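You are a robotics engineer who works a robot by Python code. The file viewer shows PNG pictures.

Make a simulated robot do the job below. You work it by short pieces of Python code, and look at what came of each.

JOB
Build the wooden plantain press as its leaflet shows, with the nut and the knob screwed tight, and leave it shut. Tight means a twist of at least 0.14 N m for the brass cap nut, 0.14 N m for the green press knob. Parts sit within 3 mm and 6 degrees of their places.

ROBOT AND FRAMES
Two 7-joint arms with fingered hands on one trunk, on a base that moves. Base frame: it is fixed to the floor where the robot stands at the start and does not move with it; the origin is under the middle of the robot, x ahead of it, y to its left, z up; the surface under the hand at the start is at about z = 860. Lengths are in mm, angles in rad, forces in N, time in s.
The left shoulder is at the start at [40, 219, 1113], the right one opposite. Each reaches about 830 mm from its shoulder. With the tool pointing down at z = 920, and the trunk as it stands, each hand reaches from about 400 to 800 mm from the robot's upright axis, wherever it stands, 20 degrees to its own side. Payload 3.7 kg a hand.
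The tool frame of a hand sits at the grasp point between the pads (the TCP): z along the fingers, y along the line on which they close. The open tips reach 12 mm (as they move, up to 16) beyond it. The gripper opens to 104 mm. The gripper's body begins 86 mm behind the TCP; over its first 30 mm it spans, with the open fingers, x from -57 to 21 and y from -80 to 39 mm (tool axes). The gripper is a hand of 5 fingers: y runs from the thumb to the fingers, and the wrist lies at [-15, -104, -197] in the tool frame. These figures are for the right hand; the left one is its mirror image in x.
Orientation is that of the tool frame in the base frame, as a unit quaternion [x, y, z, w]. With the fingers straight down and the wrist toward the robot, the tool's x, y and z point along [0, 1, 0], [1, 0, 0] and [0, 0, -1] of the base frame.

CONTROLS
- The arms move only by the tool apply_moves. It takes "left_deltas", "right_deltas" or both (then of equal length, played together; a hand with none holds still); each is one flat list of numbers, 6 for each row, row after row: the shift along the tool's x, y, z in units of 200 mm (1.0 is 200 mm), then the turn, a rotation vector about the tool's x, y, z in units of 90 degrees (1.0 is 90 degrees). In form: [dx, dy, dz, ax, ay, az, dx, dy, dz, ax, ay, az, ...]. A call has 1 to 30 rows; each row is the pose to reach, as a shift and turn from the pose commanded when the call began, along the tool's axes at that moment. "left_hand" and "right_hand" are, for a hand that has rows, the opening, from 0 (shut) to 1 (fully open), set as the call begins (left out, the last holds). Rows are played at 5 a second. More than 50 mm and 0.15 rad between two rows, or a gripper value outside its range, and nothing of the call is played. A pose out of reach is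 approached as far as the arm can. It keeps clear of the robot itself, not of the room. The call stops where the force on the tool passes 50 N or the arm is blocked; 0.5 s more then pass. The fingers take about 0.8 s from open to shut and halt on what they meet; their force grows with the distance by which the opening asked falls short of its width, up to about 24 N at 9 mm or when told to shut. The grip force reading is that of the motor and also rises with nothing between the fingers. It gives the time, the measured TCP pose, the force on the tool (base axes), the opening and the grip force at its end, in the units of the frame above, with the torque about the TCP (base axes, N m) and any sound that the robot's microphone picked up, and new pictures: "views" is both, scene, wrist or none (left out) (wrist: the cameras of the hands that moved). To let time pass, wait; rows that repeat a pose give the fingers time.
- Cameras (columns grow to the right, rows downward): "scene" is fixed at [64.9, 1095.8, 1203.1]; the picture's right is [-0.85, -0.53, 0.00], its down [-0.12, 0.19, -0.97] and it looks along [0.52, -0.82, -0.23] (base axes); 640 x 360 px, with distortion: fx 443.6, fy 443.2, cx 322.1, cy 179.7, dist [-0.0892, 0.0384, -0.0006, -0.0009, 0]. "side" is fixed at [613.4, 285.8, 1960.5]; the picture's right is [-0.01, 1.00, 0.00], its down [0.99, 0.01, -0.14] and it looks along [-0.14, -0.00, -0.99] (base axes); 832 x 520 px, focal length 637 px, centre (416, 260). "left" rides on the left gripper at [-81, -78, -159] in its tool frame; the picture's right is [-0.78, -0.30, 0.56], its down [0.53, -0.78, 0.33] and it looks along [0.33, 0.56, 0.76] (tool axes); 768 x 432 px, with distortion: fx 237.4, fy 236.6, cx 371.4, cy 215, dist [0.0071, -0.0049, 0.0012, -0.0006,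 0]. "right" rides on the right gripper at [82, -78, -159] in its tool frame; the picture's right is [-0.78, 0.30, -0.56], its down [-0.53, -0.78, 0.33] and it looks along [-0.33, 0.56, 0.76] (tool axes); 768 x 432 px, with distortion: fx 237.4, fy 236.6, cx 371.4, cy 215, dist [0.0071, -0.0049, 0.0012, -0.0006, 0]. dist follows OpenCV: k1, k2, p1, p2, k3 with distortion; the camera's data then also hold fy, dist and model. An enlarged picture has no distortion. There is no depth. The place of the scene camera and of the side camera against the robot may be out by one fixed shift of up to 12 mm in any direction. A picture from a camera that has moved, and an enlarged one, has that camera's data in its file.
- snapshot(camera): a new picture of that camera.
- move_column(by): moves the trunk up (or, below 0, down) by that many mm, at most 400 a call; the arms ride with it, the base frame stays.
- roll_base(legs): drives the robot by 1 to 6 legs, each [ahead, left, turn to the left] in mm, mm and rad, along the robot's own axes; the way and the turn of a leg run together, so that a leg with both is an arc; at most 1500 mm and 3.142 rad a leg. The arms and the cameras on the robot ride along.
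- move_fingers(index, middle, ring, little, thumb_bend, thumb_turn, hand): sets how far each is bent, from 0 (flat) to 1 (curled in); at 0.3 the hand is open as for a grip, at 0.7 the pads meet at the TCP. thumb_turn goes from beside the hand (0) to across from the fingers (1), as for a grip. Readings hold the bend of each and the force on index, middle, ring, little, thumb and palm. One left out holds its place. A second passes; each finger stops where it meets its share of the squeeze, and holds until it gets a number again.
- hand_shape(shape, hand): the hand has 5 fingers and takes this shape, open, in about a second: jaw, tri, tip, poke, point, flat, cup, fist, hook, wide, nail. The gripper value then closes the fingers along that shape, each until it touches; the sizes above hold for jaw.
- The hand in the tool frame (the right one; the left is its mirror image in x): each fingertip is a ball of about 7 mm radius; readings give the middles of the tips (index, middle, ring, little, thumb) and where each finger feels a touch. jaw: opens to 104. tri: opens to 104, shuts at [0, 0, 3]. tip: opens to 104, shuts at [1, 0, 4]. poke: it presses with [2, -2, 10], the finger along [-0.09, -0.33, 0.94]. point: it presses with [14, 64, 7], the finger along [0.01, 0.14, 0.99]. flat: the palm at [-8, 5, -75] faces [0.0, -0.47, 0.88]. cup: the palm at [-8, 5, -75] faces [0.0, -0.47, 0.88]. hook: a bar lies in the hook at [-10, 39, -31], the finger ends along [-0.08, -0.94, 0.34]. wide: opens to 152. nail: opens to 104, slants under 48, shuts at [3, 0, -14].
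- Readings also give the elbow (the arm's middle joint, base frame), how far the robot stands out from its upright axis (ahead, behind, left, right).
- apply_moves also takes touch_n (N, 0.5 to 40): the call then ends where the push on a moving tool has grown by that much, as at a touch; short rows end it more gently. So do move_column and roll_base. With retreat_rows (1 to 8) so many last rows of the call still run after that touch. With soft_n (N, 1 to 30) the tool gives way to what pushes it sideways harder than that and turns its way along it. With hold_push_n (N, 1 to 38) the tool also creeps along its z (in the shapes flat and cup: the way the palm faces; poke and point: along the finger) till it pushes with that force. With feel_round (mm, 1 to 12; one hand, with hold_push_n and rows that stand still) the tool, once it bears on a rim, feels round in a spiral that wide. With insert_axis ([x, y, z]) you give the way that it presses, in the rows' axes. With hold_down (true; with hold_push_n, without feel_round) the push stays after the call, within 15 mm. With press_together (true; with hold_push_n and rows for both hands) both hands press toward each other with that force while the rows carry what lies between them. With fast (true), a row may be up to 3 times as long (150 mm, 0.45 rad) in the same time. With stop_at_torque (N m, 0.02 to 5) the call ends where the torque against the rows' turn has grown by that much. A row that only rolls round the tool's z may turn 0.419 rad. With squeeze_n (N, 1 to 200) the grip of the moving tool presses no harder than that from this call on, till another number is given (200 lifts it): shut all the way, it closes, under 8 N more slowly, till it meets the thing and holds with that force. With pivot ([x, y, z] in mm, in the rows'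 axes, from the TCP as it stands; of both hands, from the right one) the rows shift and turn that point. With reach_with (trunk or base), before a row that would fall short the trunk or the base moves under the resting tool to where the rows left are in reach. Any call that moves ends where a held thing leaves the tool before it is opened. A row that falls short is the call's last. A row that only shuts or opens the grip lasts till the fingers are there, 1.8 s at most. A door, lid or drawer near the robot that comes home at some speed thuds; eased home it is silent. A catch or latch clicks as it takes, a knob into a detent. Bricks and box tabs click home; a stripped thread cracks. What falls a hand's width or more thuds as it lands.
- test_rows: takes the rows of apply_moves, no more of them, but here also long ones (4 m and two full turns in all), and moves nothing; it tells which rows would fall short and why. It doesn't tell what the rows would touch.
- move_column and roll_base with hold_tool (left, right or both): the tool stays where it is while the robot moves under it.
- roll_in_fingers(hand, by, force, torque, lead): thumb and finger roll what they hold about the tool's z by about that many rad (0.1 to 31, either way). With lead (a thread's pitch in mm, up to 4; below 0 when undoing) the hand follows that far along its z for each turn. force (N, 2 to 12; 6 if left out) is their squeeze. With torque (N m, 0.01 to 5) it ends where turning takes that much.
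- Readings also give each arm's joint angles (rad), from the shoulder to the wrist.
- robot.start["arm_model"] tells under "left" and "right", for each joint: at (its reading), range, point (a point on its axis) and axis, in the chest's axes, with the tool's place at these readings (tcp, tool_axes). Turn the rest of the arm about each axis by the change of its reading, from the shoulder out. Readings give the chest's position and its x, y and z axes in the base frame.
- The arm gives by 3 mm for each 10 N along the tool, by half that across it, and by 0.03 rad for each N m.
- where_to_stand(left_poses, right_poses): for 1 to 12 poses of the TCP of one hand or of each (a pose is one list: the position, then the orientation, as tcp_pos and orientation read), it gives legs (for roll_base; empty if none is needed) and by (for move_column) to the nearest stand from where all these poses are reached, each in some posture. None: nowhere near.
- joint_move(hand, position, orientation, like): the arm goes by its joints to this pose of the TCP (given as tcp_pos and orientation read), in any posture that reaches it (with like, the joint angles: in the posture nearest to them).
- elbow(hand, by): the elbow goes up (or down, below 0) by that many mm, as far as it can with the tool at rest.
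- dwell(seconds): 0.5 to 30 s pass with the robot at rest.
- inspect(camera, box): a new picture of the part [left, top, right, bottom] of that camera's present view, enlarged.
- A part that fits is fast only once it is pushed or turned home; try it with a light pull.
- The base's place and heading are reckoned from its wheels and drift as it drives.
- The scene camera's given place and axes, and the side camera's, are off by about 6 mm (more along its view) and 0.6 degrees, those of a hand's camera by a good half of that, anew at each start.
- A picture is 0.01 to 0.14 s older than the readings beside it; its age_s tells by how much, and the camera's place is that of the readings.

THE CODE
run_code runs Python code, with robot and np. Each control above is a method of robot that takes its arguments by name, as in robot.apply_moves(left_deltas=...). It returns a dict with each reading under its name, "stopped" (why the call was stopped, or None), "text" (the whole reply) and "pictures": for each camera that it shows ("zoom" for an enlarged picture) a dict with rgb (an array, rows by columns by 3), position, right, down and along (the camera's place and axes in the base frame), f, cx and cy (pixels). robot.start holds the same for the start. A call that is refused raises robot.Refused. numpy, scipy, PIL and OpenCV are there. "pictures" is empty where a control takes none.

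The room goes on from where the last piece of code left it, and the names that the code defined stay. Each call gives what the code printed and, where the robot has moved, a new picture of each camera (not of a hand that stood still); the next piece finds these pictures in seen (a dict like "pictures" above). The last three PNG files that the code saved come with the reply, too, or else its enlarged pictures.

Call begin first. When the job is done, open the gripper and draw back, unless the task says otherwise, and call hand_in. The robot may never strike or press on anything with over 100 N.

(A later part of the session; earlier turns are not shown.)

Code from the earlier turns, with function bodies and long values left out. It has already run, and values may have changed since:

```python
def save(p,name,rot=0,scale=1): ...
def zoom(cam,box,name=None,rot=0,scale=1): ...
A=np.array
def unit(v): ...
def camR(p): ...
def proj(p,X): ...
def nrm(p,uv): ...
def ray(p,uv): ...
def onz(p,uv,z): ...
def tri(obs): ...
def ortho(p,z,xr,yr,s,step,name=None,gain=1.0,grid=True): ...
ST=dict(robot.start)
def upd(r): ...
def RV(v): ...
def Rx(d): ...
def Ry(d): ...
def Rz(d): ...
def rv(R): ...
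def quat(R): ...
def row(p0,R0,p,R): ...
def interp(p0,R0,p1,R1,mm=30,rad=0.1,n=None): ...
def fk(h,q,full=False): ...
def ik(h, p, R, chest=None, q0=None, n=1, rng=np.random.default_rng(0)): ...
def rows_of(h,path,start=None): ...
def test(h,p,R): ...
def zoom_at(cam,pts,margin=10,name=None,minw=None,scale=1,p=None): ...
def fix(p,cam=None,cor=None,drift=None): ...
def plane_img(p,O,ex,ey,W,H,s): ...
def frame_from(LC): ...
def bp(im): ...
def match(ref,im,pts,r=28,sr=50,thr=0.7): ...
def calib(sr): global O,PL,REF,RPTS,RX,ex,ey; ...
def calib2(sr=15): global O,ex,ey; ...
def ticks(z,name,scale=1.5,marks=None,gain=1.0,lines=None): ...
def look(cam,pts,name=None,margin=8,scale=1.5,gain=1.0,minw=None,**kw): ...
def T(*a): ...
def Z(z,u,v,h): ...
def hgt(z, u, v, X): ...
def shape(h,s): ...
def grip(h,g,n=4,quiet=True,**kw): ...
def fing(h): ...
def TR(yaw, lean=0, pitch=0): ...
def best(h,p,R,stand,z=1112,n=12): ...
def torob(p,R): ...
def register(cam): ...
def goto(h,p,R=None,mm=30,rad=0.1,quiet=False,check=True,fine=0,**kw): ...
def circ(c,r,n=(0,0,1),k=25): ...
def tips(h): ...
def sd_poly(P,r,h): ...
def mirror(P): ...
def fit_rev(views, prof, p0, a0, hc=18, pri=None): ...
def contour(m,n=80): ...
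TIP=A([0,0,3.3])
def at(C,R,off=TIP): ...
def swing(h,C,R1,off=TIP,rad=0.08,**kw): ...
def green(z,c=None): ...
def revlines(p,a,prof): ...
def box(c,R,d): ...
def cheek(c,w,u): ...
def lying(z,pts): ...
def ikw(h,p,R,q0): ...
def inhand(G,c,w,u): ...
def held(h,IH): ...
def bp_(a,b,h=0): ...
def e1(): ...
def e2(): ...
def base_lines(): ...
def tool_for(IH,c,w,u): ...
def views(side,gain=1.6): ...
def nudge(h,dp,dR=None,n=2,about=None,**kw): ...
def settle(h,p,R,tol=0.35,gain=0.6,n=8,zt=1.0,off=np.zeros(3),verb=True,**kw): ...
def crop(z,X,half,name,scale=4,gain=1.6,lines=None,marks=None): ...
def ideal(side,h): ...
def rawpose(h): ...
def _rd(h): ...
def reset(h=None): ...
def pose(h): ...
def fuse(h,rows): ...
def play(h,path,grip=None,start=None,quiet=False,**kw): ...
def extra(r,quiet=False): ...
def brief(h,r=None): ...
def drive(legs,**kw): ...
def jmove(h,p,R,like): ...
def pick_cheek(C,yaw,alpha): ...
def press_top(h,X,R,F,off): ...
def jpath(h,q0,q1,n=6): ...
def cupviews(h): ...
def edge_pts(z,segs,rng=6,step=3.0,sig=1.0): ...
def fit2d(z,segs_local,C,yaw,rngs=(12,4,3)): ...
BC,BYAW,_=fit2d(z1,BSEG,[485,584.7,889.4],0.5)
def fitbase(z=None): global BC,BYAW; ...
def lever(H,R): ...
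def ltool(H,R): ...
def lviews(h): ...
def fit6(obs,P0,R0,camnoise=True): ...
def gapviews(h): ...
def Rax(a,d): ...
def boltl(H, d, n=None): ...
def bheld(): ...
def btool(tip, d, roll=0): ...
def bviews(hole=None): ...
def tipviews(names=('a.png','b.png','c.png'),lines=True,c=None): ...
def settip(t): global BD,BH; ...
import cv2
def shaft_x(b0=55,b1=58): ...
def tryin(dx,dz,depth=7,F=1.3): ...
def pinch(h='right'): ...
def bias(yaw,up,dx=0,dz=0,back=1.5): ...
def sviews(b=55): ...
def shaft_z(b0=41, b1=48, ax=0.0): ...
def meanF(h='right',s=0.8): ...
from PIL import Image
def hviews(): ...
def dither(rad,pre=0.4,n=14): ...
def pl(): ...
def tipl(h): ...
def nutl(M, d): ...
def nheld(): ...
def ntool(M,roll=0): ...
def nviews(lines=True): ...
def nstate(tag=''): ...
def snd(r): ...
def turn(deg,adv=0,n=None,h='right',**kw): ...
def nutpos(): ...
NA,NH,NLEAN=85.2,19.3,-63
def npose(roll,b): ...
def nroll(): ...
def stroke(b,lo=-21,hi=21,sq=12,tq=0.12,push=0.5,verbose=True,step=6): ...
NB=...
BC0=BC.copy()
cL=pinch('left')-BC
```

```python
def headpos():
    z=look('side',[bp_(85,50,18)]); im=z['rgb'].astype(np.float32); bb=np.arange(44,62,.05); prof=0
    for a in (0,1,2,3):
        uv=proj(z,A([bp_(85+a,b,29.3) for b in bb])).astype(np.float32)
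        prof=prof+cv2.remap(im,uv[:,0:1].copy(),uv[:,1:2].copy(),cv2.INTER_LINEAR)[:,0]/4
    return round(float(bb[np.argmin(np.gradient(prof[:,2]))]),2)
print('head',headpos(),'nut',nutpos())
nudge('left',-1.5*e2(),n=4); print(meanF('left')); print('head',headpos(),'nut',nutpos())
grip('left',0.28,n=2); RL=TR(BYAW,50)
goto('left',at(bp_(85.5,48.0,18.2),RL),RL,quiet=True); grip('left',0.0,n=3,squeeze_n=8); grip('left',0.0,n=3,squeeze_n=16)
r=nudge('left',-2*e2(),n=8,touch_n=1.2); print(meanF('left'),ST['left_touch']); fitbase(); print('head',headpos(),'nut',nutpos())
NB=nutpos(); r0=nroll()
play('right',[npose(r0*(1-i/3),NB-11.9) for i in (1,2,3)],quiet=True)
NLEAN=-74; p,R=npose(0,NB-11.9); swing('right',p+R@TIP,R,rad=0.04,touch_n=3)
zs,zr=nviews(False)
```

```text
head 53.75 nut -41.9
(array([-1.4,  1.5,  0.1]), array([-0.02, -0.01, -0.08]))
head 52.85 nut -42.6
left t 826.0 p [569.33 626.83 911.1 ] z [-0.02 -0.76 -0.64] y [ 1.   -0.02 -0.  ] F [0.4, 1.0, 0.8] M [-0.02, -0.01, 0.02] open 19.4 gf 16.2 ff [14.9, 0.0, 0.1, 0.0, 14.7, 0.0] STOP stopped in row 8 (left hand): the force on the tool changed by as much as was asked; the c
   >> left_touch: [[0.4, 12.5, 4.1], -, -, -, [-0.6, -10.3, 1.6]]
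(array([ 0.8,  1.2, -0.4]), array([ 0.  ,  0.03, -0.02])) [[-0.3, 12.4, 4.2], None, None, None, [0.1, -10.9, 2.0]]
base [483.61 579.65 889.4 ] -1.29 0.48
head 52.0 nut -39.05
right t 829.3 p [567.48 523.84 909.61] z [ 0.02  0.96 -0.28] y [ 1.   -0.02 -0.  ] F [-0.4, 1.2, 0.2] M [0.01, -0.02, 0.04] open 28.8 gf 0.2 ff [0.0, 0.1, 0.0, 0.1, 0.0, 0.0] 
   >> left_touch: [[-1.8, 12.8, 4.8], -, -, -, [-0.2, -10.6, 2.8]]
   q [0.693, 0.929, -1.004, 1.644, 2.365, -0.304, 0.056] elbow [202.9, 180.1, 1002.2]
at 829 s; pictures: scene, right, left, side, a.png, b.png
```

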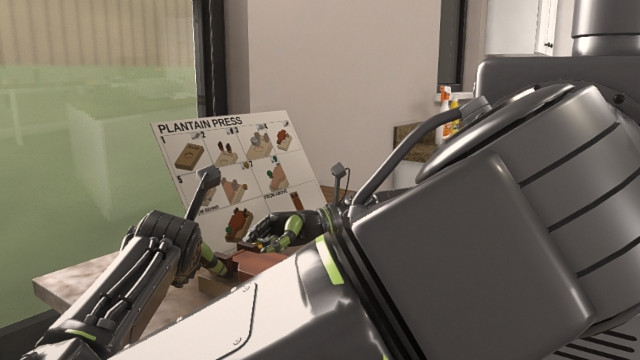

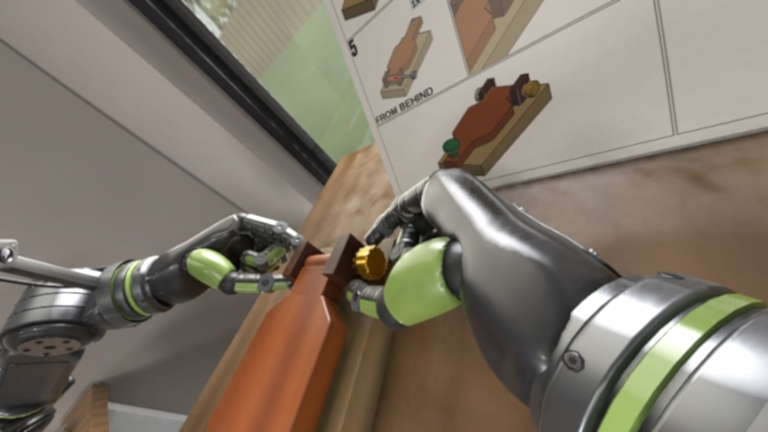

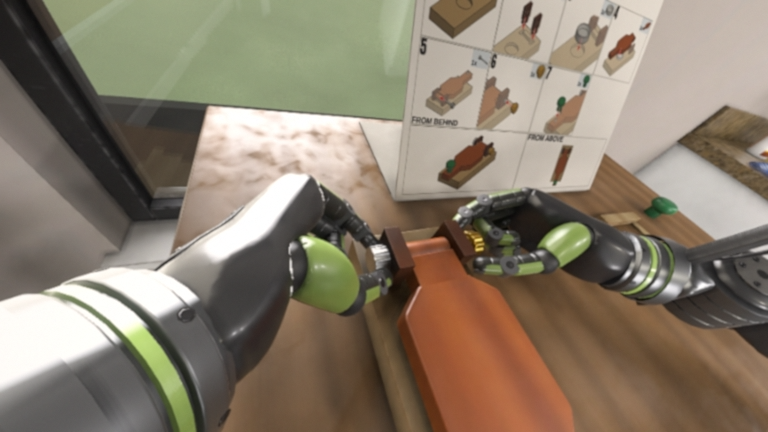

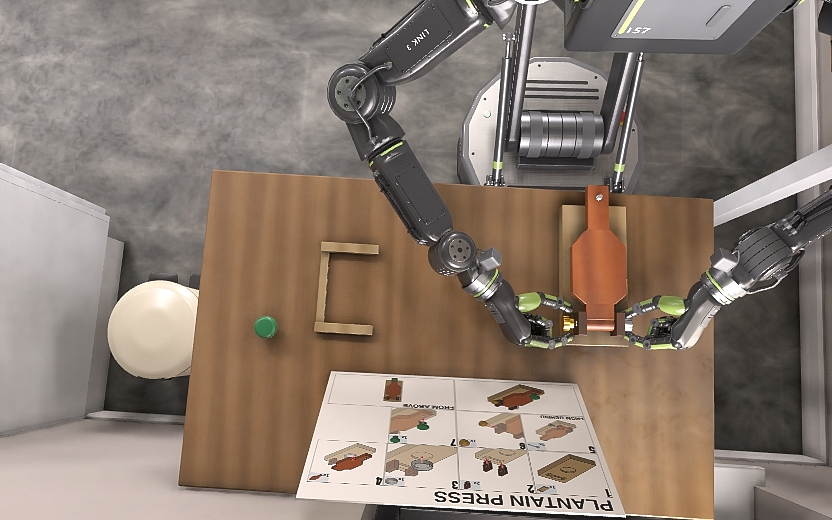

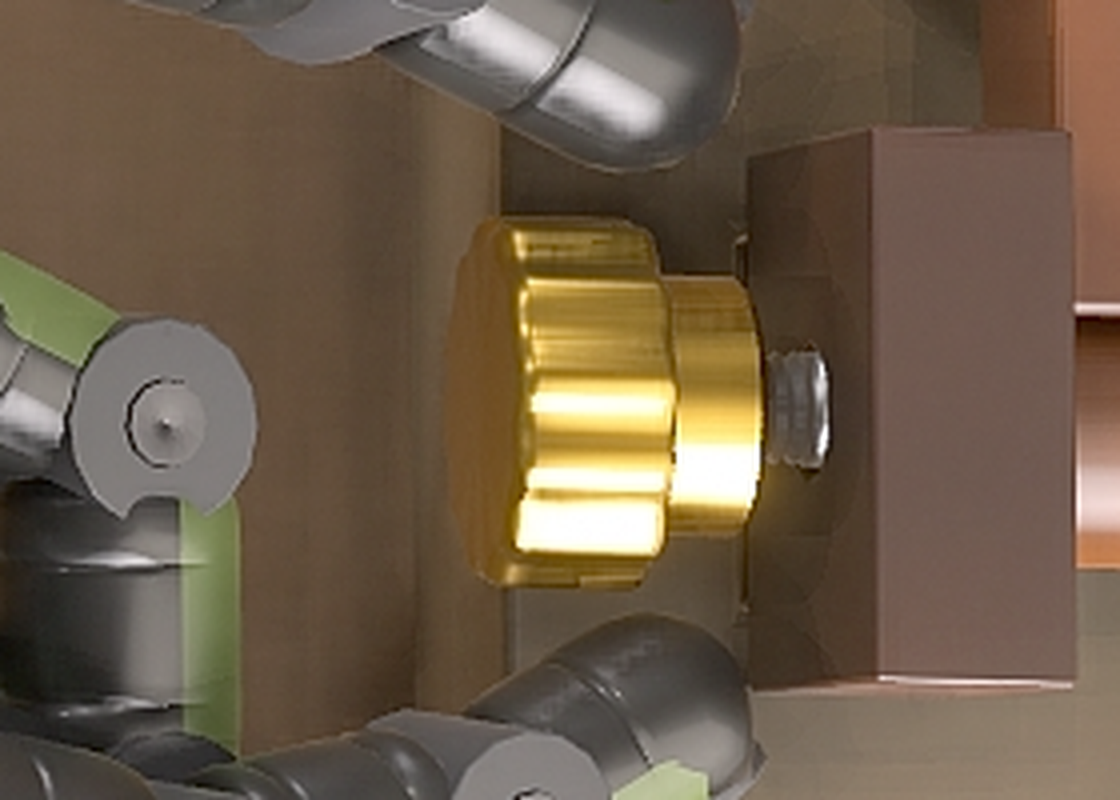

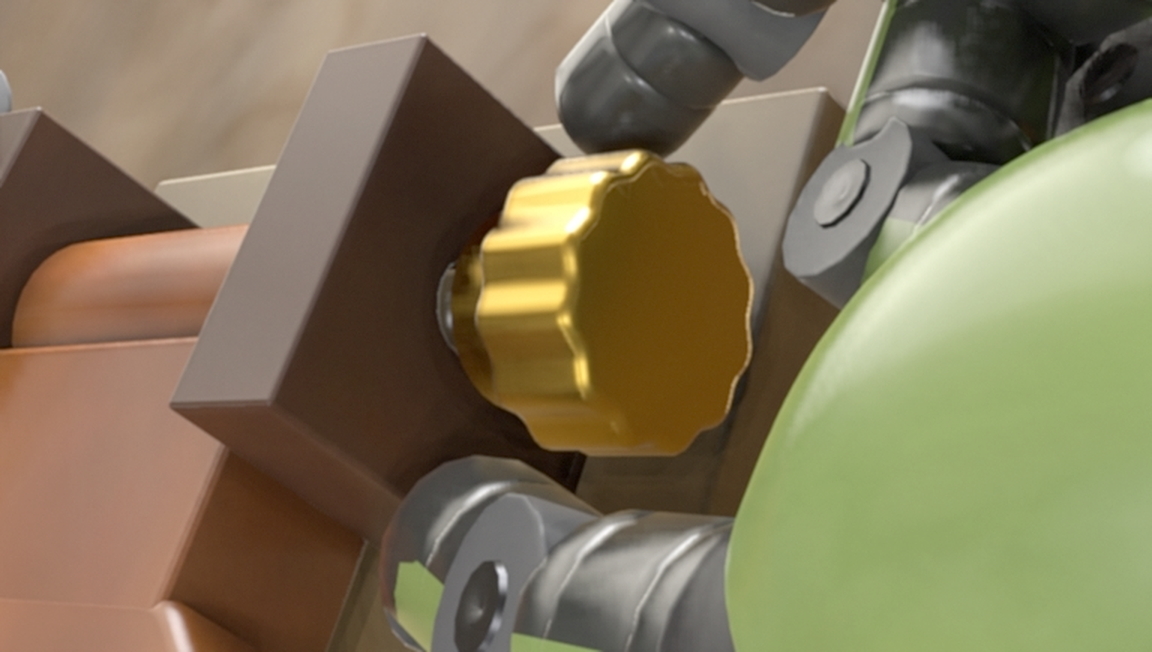

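```python
def nutpos():
    z=look('side',[bp_(85,-50,18)]); im=z['rgb'].astype(np.float32); bb=np.arange(-50,-32,.05); prof=0
    for a in (-1,0,1,2):
        uv=proj(z,A([bp_(85+a,b,27) for b in bb])).astype(np.float32)
        prof=prof+cv2.remap(im,uv[:,0:1].copy(),uv[:,1:2].copy(),cv2.INTER_LINEAR)[:,0]/4
    y=(prof[:,0]+prof[:,1])/2-0.8*prof[:,2]; g=np.gradient(y); m=bb>-46
    return round(float(bb[m][np.argmin(g[m])]),2)
NB=nutpos(); print(NB)
NA=85.5
goto('right',*npose(0,NB-11.9),quiet=True)
r=upd(robot.roll_in_fingers(hand='right',by=3.1,force=7,torque=0.1,lead=1.5)); reset('right'); print(r['text'])
print('head',headpos(),'nut',nutpos()); fitbase()
zs,zr=nviews(False)
```

```text
-43.45
time: 844.5
left_tcp_pos: [566.6, 616.1, 911.0]
left_orientation: [0.649, 0.633, -0.303, 0.293]
left_contact_force: [0.3, 0.6, -1.1]
left_mean force: [0.38, 1.72, -0.05]
left_moment: [0.0, 0.02, -0.01]
left_opening: 18.6
left_finger_force: 16.1
left_shape: tip
left_bend: [0.63, 1.0, 1.0, 1.0, 0.64, 1.0]
left_finger forces: [14.9, 0.0, 0.1, 0.0, 14.2, 0.1]
left_fingertips: [[-0.7, 15.7, 3.8], [8.5, -2.6, -58.4], [25.3, -3.4, -64.9], [36.7, -4.8, -71.1], [-1.0, -15.6, 3.2]]
left_touch: [[-0.5, 12.0, 4.6], -, -, -, [-1.7, -10.4, 3.5]]
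left_joint angles: [0.923, 0.606, -1.124, 1.791, 0.764, -0.719, 1.457]
left_elbow: [304.6, 1023.2, 995.2]
right_tcp_pos: [564.3, 509.1, 909.3]
right_orientation: [0.573, 0.555, 0.432, -0.421]
right_contact_force: [-0.4, 0.3, -0.4]
right_mean force: [0.7, -0.17, 0.32]
right_moment: [0.03, -0.01, 0.02]
right_opening: 24.8
right_finger_force: 0.1
right_shape: tip
right_bend: [0.6, 0.95, 0.97, 0.98, 0.63, 1.0]
right_finger forces: [0.0, 0.1, 0.0, 0.1, 0.0, 0.0]
right_fingertips: [[8.2, 18.9, 3.9], [-7.8, -2.8, -51.2], [-24.5, -5.5, -59.3], [-36.2, -8.4, -65.4], [-6.7, -18.6, 3.2]]
right_joint angles: [0.682, 0.93, -0.99, 1.637, 2.37, -0.318, 0.045]
right_elbow: [200.7, 177.9, 1003.8]
trunk travel left (down, up): [-390.0, 82.0]
robot x, y, heading: [33.6, 647.1, -0.025]
stands out: [578.0, 350.0, 458.0, 540.0]
chest position: [37.7, 645.7, 1151.5]
chest axes: [[0.9997, -0.0247, -0.0022], [0.0247, 0.9997, 0.0005], [0.0022, -0.0005, 1.0]]
fingers rolled: 3.142
strokes: 6
head 51.75 nut -43.05
base [483.66 579.44 889.4 ] -1.27 0.5
at 845 s; pictures: scene, right, side, a.png, b.png
```

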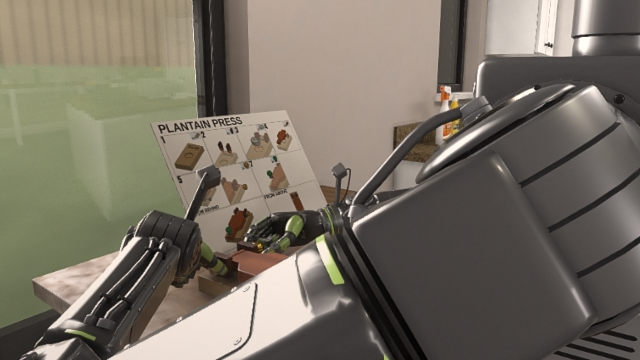

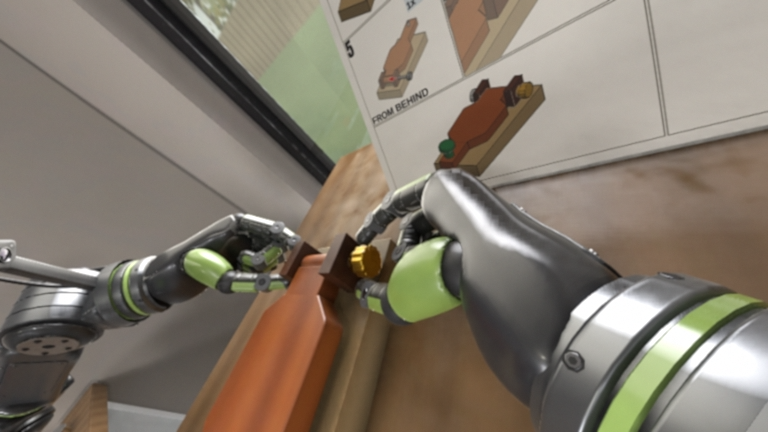

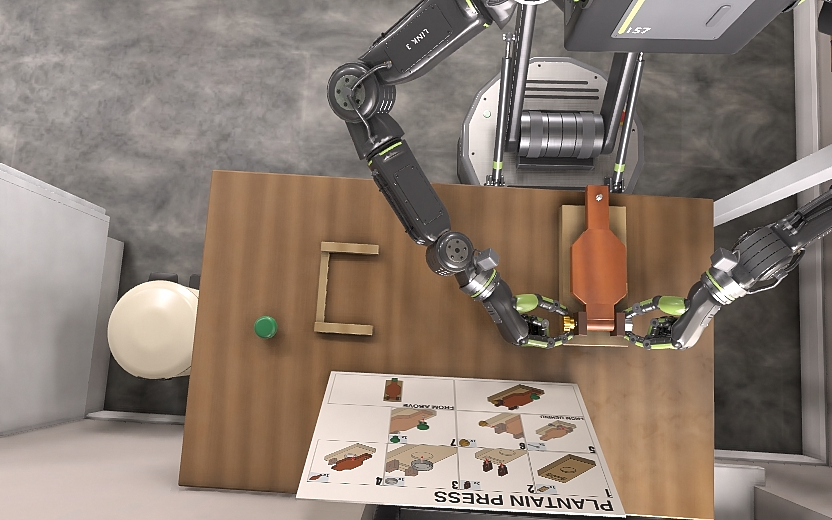

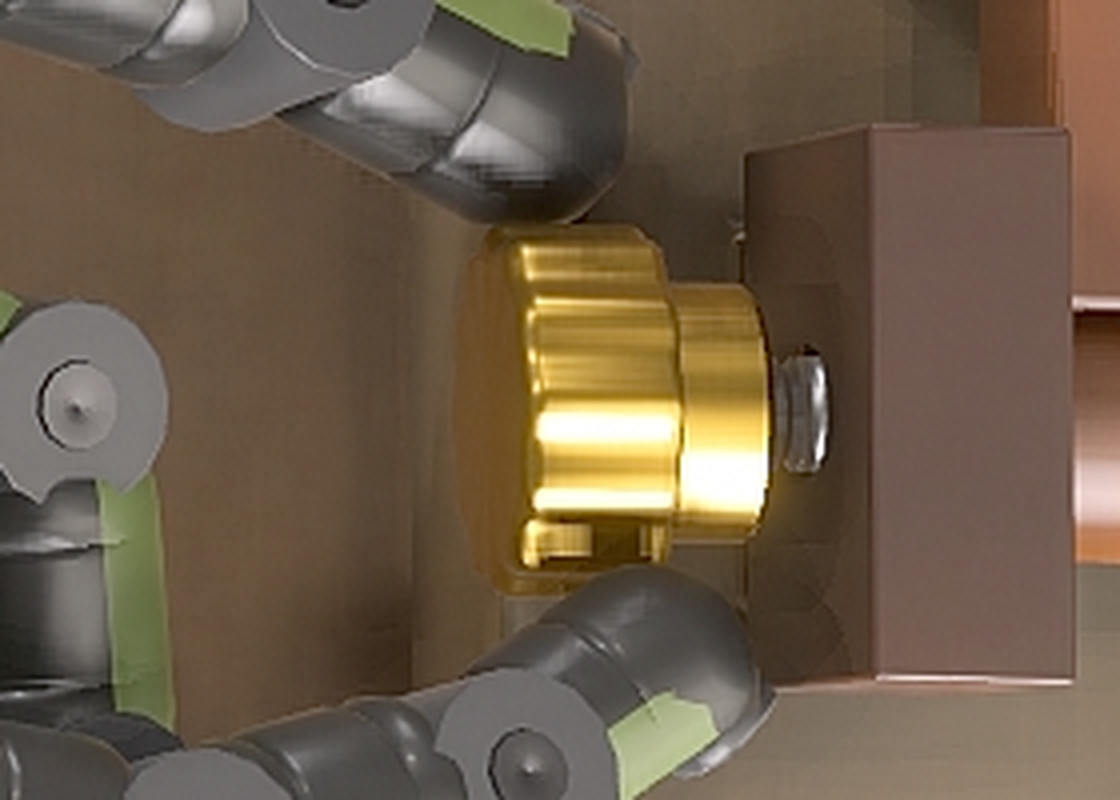

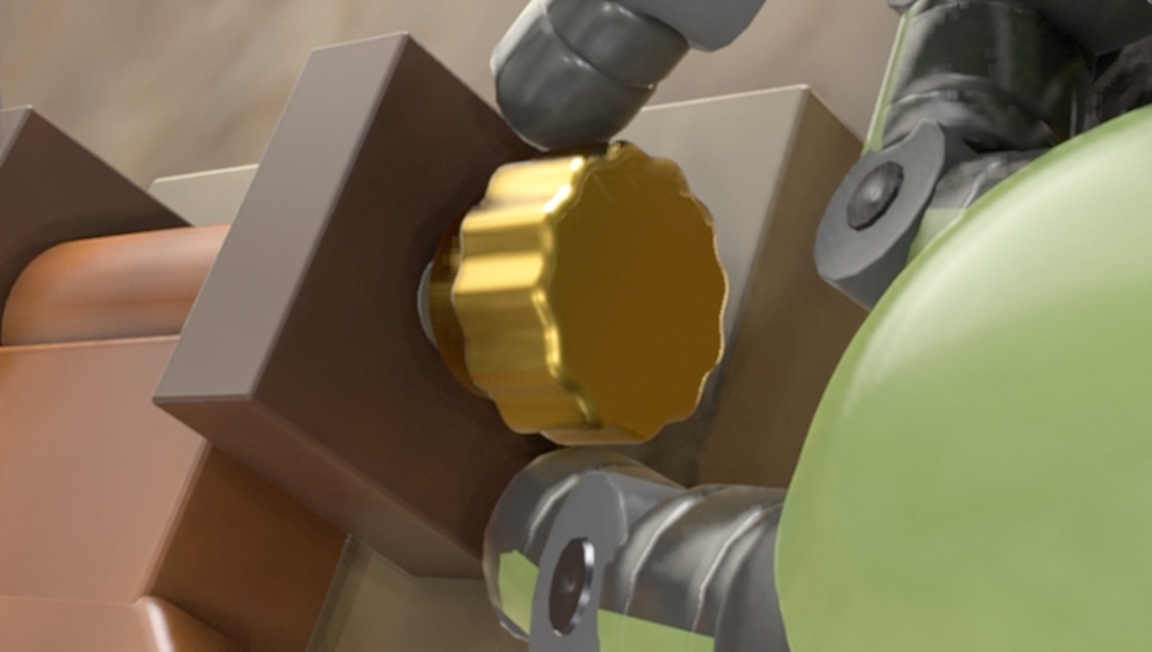

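```python
def rollnut(by,force=7,torque=0.1,lead=1.5,recentre=True):
    global NB
    if recentre:
        NB=nutpos(); goto('right',*npose(0,NB-11.9),quiet=True)
    r=upd(robot.roll_in_fingers(hand='right',by=by,force=force,torque=torque,lead=lead)); reset('right')
    t=r['text'].split('\n'); i=[k for k,l in enumerate(t) if l.startswith('chest axes')]; print(t[i[0]+1:] if i else t[-5:], r['stopped']); snd(r)
    fitbase(); hp,n_=headpos(),nutpos(); print('  head',hp,'nut',n_,'len',round(hp-n_,2),'LF',ST['left_contact_force'],'LM',ST['left_moment'],ST['left_touch'],'t',ST['time']); return r
for i in range(2):
    r=rollnut(6.28)
    if r['stopped']: break
zs,zr=nviews(False)
```

```text
['fingers rolled: 6.248', 'strokes: 10'] None
base [483.59 579.33 889.4 ] -1.29 0.51
  head 52.05 nut -41.55 len 93.6 LF [0.9, 0.0, 0.0] LM [0.03, 0.0, 0.02] [[0.6, 12.4, 3.0], None, None, None, [0.0, -10.5, 2.7]] t 868.0
['fingers rolled: 6.318', 'strokes: 10'] None
base [483.5  579.29 889.4 ] -1.24 0.51
  head 51.75 nut -40.4 len 92.15 LF [0.9, -0.3, 0.3] LM [0.05, 0.0, 0.02] [[0.7, 12.2, 4.6], None, None, None, [0.2, -11.5, 3.3]] t 891.6
at 892 s; pictures: scene, side, a.png, b.png
```

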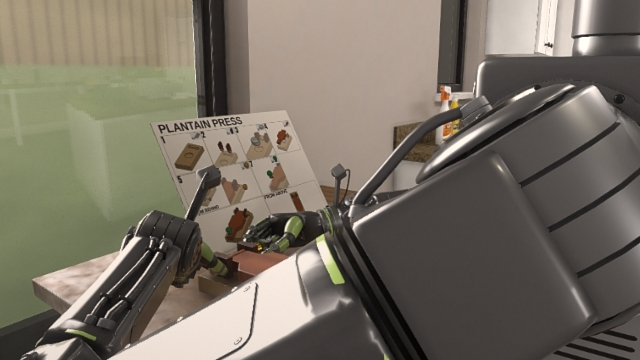

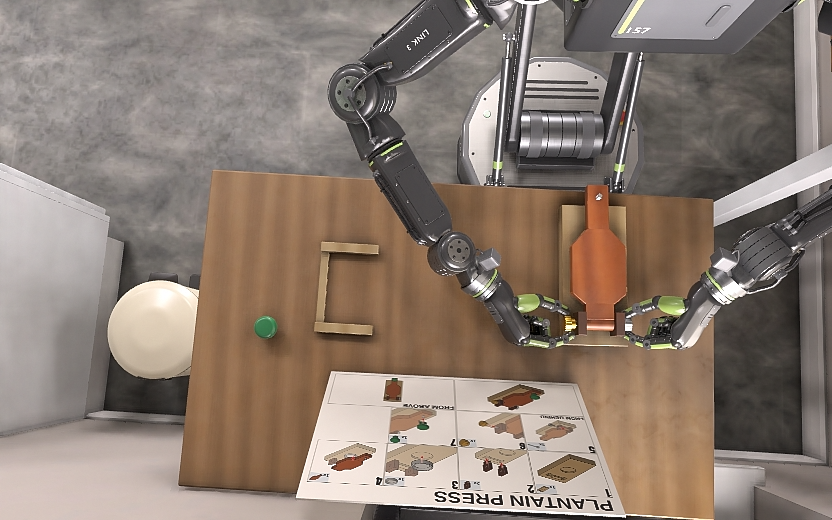

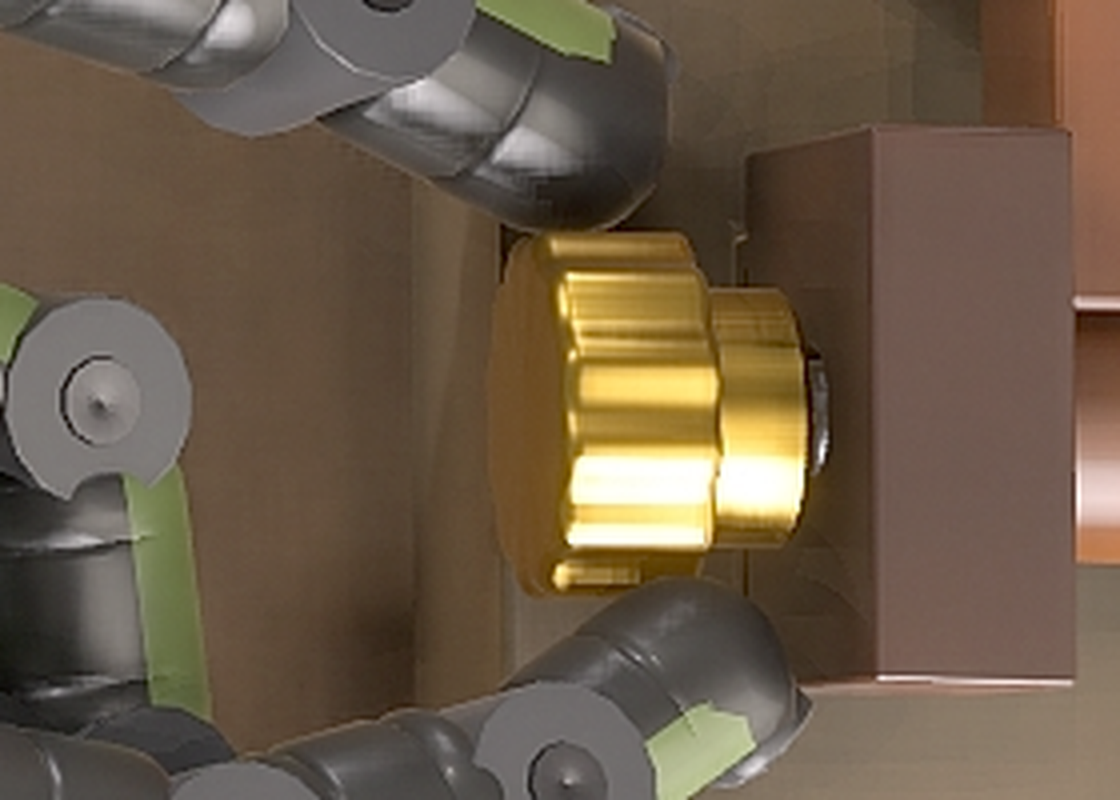

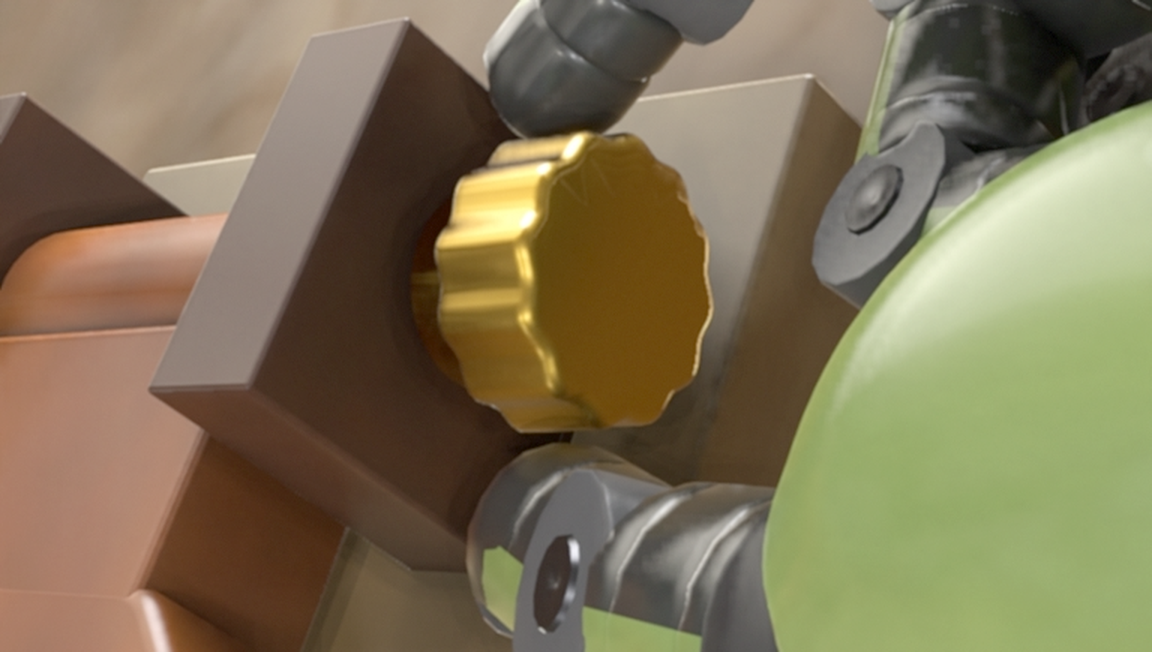

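```python
for i in range(3):
    NB=nutpos(); goto('right',*npose(0,NB-12.6),quiet=True)
    r=rollnut(6.28,recentre=False,torque=0.09)
    t=r['text']
    rolled=float([l for l in t.split('\n') if l.startswith('fingers rolled')][0].split(':')[1])
    if r['stopped'] or rolled<6: break
zs,zr=nviews(False)
```

```text
['fingers rolled: 6.266', 'strokes: 11'] None
base [483.68 579.28 889.4 ] -1.16 0.5
  head 51.9 nut -39.1 len 91.0 LF [1.4, 0.1, 0.3] LM [0.01, -0.01, 0.05] [[0.3, 11.8, 4.4], None, None, None, [0.2, -10.4, 3.5]] t 917.0
['fingers rolled: 6.248', 'strokes: 13'] None
base [483.26 578.1  889.4 ] -1.04 0.51
  head 51.85 nut -39.45 len 91.3 LF [0.3, 0.2, 0.2] LM [0.05, 0.0, -0.03] [[-1.6, 11.8, 3.9], None, None, None, [-1.0, -10.1, 2.5]] t 946.4
['fingers rolled: 6.318', 'strokes: 13'] None
base [483.24 578.08 889.4 ] -1.11 0.48
  head 52.25 nut -38.95 len 91.2 LF [-0.6, -0.1, 0.3] LM [0.0, 0.03, 0.03] [[-0.1, 10.8, 4.1], None, None, None, [-0.9, -10.8, 2.9]] t 975.4
at 975 s; pictures: scene, side, a.png, b.png
```

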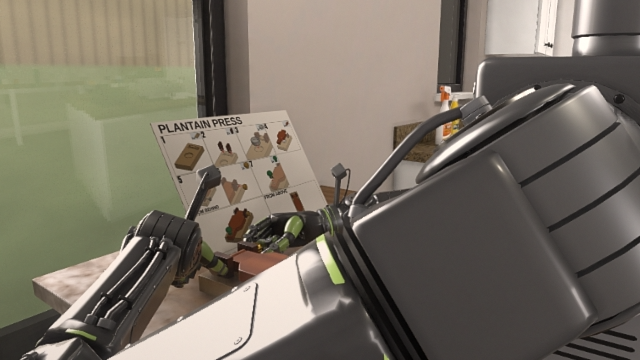

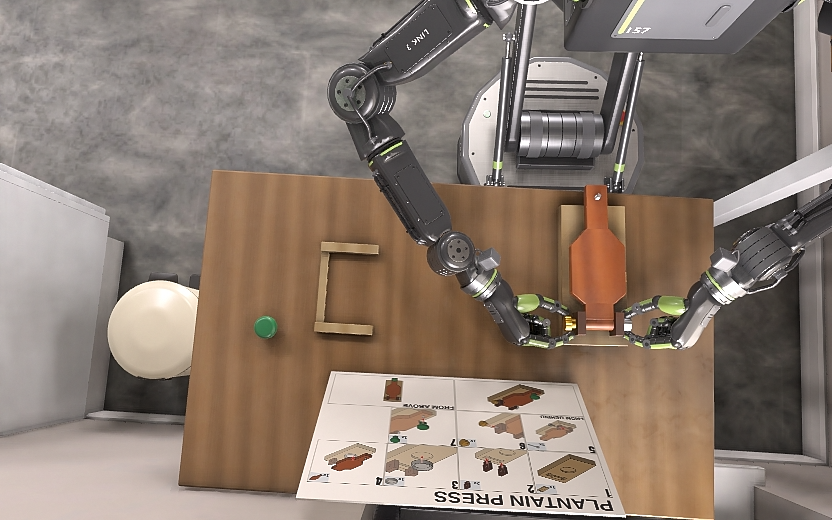

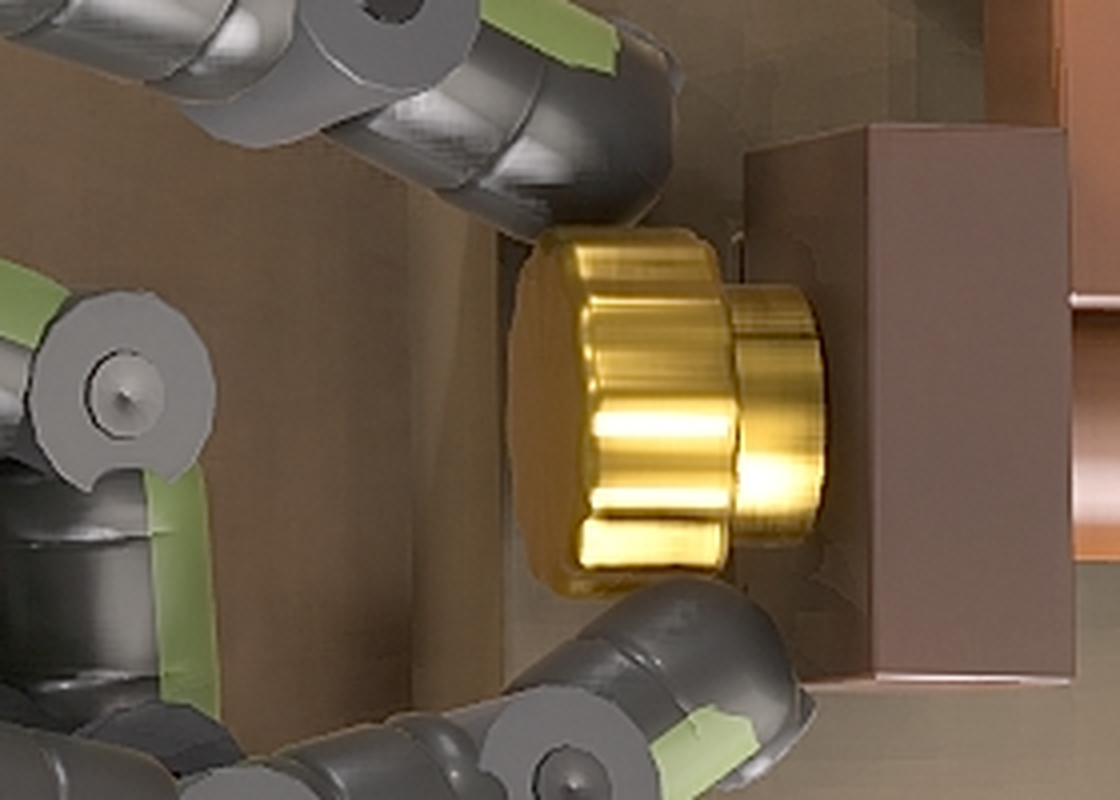

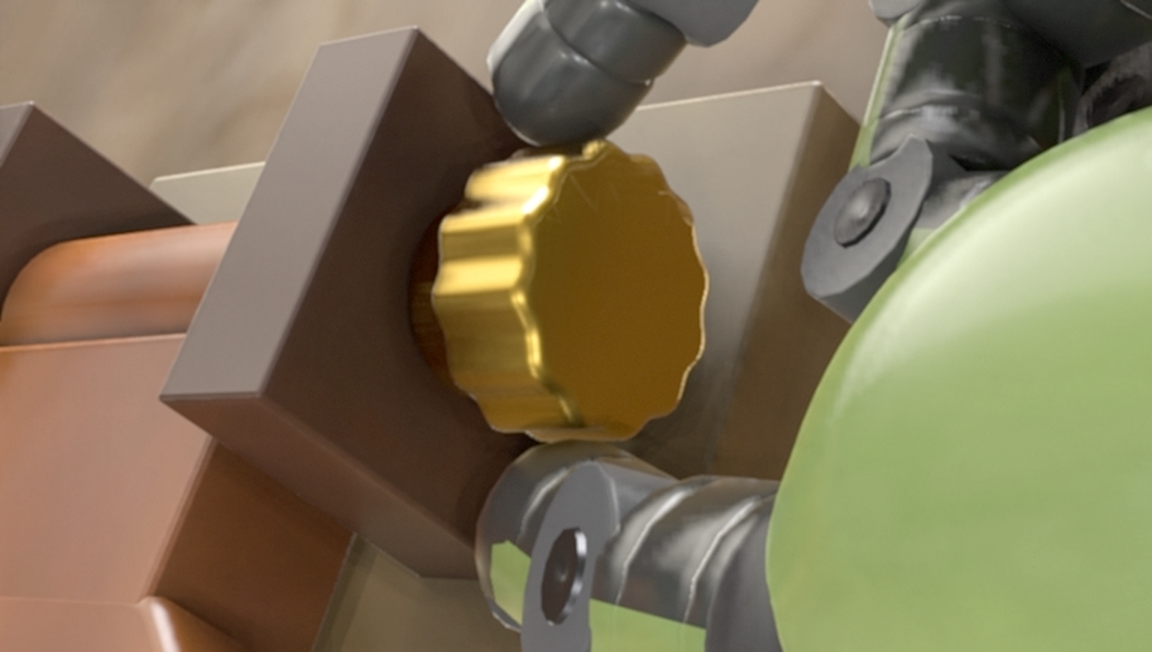

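```python
def lpose(roll,b=47.6):
    R=Rax(e2(),roll)@TR(BYAW,50); return at(bp_(85.5,b,18.2),R),R
def lroll():
    R=pose('left')[1]; return float(np.degrees(rv(R@TR(BYAW,50).T))@e2())
def torq(n=3):
    a=[];F=[]
    for i in range(n):
        r=upd(robot.dwell(seconds=0.5)); snd(r); a.append([A(ST['right_moment'])@e2(),A(ST['left_moment'])@e2()]); F.append(ST['right_contact_force']+ST['left_contact_force'])
    return np.mean(a,0).round(3),np.mean(F,0).round(1)
grip('right',0.29,n=2); grip('left',0.28,n=2); print('zero',torq(4))
fitbase(); NB=nutpos(); HB=headpos(); print(NB,HB)
NLEAN=-63; p,R=npose(0,NB-12.0); swing('right',p+R@TIP,R,rad=0.05,quiet=True)
play('right',[npose(-6*i,NB-12.0) for i in (1,2,3,3)],quiet=True)
play('left',[lpose(4*i,HB-4.6) for i in (1,2,3,3)],quiet=True)
print(ST['right_finger forces'],ST['left_finger forces'])
grip('left',0.0,n=3,squeeze_n=8); grip('right',0.0,n=3,squeeze_n=8)
grip('left',0.0,n=3,squeeze_n=200); grip('right',0.0,n=3,squeeze_n=200); brief('right'); brief('left'); print(torq())
for i in range(1,7):
    rr=-18+6*i
    r=play('right',[npose(rr-3,NB-12.0),npose(rr,NB-12.0)],quiet=True); snd(r); t,F=torq(2)
    print(rr,t,F,ST['right_touch'][0],ST['right_touch'][4],ST['right_finger forces'][0],ST['left_finger forces'][0])
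    if (t[1]-t[0])/2>0.2: break
zs=look('side',[bp_(85,0,18)],'a.png',gain=1.3)
```

```text
zero (array([ 0.  , -0.01]), array([ 0. ,  0.2, -0.4,  0.4, -0.1, -0. ]))
base [483.24 578.07 889.4 ] -1.11 0.49
-38.8 52.05
   q [1.059, 1.014, -1.426, 1.723, 2.086, -0.182, 0.401] elbow [224.4, 162.2, 1062.3]
[0.0, 0.0, 0.0, 0.0, 0.0, 0.0] [0.0, 0.0, 0.0, 0.0, 0.0, 0.0]
right t 987.4 p [567.29 522.64 910.38] z [ 0.16  0.89 -0.43] y [ 0.95 -0.02  0.31] F [-0.3, 0.3, 0.1] M [-0.01, 0.01, -0.04] open 17.7 gf 23.7 ff [22.0, 0.0, 0.1, 0.1, 21.9, 0.0] 
left t 987.4 p [569.34 624.8  909.54] z [-0.15 -0.76 -0.63] y [ 0.98 -0.02 -0.21] F [-0.5, -0.5, -0.6] M [0.0, -0.05, 0.0] open 17.8 gf 24.3 ff [20.6, 0.0, 0.1, 0.1, 21.9, 0.1] 
(array([ 0.05, -0.02]), array([-0.6,  0.2,  0.1, -0.6, -0.6, -0.1]))
-12 [-0.01  0.  ] [ 1.7  0.4  1.4 -0.8  0.1  0.2] [0.2, 13.4, 3.9] [-1.1, -11.8, 2.8] 23.3 11.2
-6 [-0.06  0.07] [ 1.4  0.2  1.9 -1.8  1.4 -0.1] [0.4, 12.0, 4.1] [-0.3, -11.9, 3.2] 23.8 18.2
0 [-0.11  0.07] [ 1.7  0.   1.3 -1.6  1.6 -0.3] [-0.4, 12.1, 4.6] [-0.4, -11.2, 3.4] 23.5 22.6
6 [-0.2   0.15] [ 1.   0.   1.  -1.4  0.6 -0.2] [-0.7, 12.6, 4.4] [-1.2, -12.2, 2.1] 23.9 21.3
12 [-0.15  0.18] [ 2.   1.  -0.1 -1.8  1.6  0.3] [0.2, 12.8, 4.6] [-0.4, -12.0, 1.7] 23.7 22.0
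18 [-0.2   0.17] [ 2.8  0.6  0.3 -1.6  0.5  0. ] [0.2, 13.5, 4.3] [0.6, -12.1, 2.3] 24.7 22.1
at 999 s; pictures: scene, right, left, side, a.png
```

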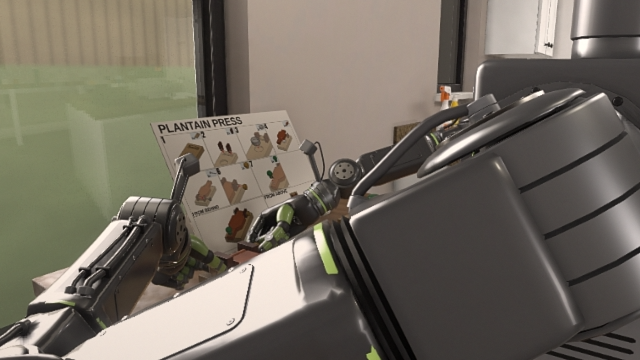

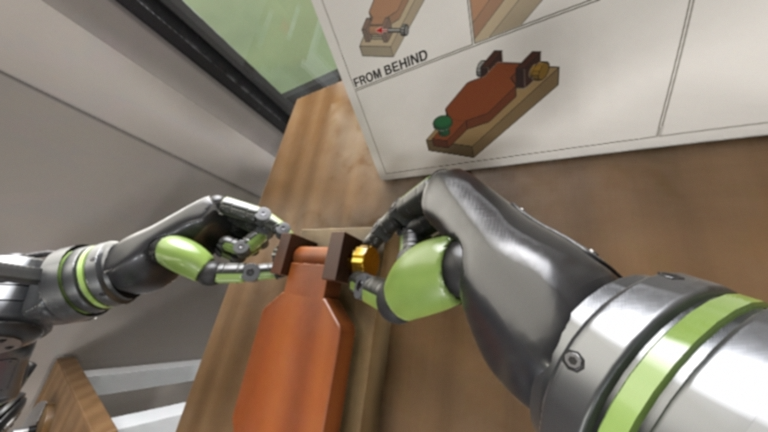

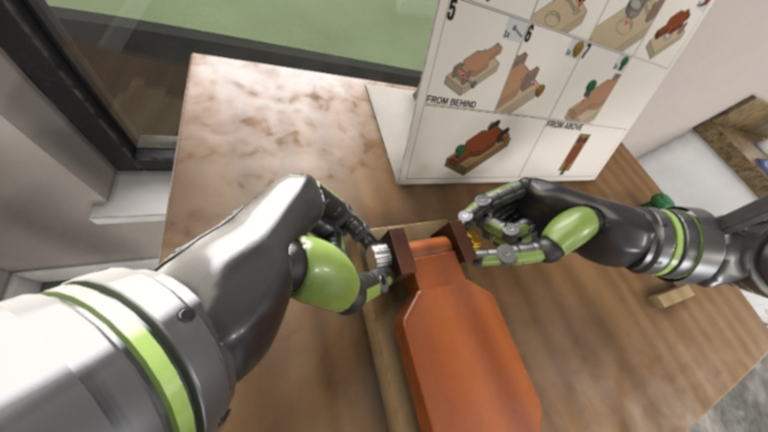

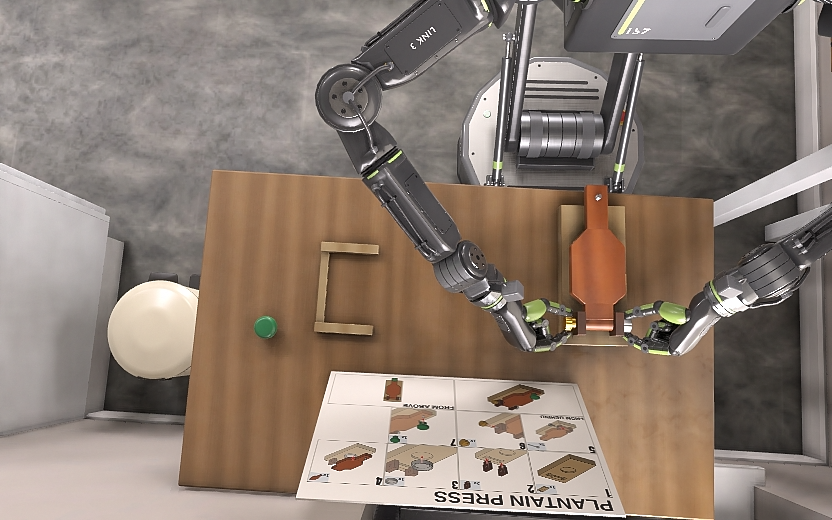

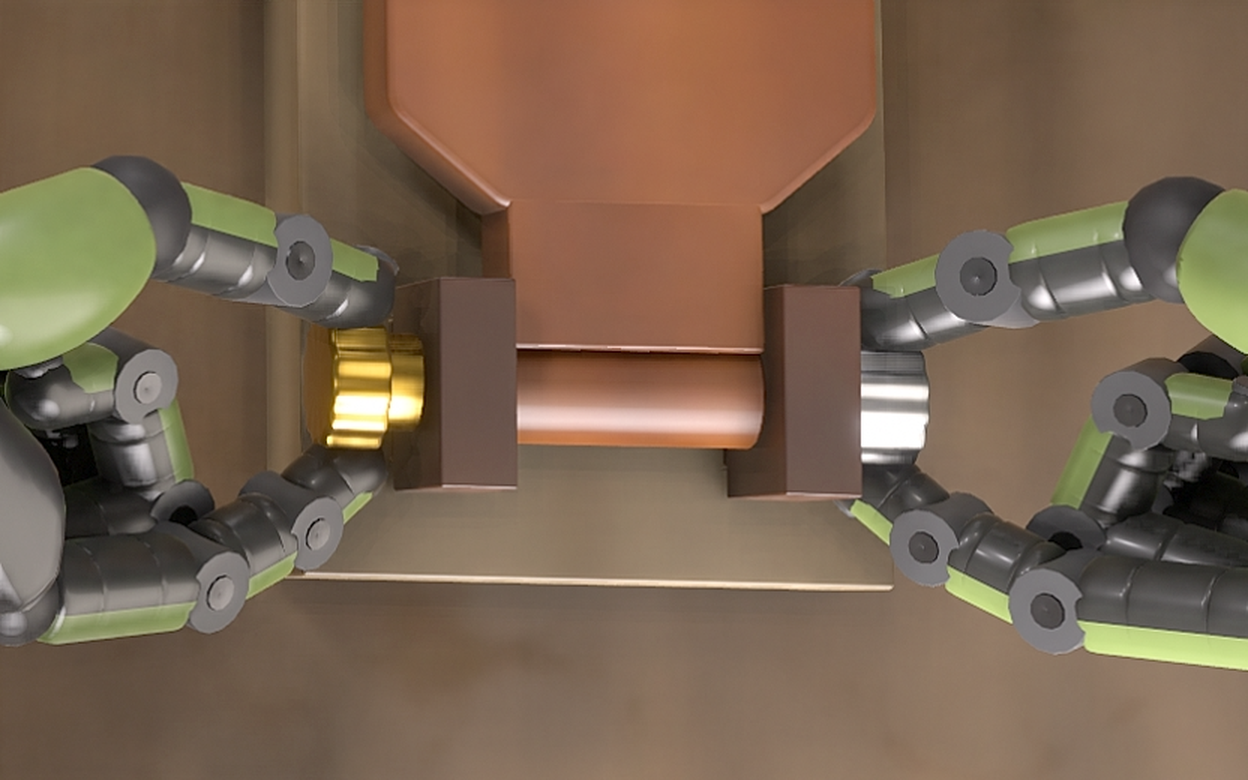

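```python
print(torq(4)); ims=[look('side',[bp_(85,0,18)])['rgb'][190:330,170:670]]
for lr in (7,2,-3,-8):
    r=play('left',[lpose(lr+2.5,HB-4.6),lpose(lr,HB-4.6)],quiet=True); snd(r); t,F=torq(4)
    print(lr,t,F,ST['right_finger forces'][0],ST['left_finger forces'][0])
    ims.append(look('side',[bp_(85,0,18)])['rgb'][190:330,170:670])
    if (t[1]-t[0])/2>0.225: break
im=np.concatenate(ims,0); Image.fromarray(im).resize((im.shape[1]*2,im.shape[0]*2),Image.LANCZOS).save('a.png')
```

```text
(array([-0.21,  0.21]), array([ 2.7,  1.2, -0. , -1. ,  0.4,  0.5]))
7 [-0.21  0.25] [ 3.4  1.   0.5 -2.  -1.5  0.3] 24.2 22.0
at 1004 s; pictures: scene, left, side, a.png
```

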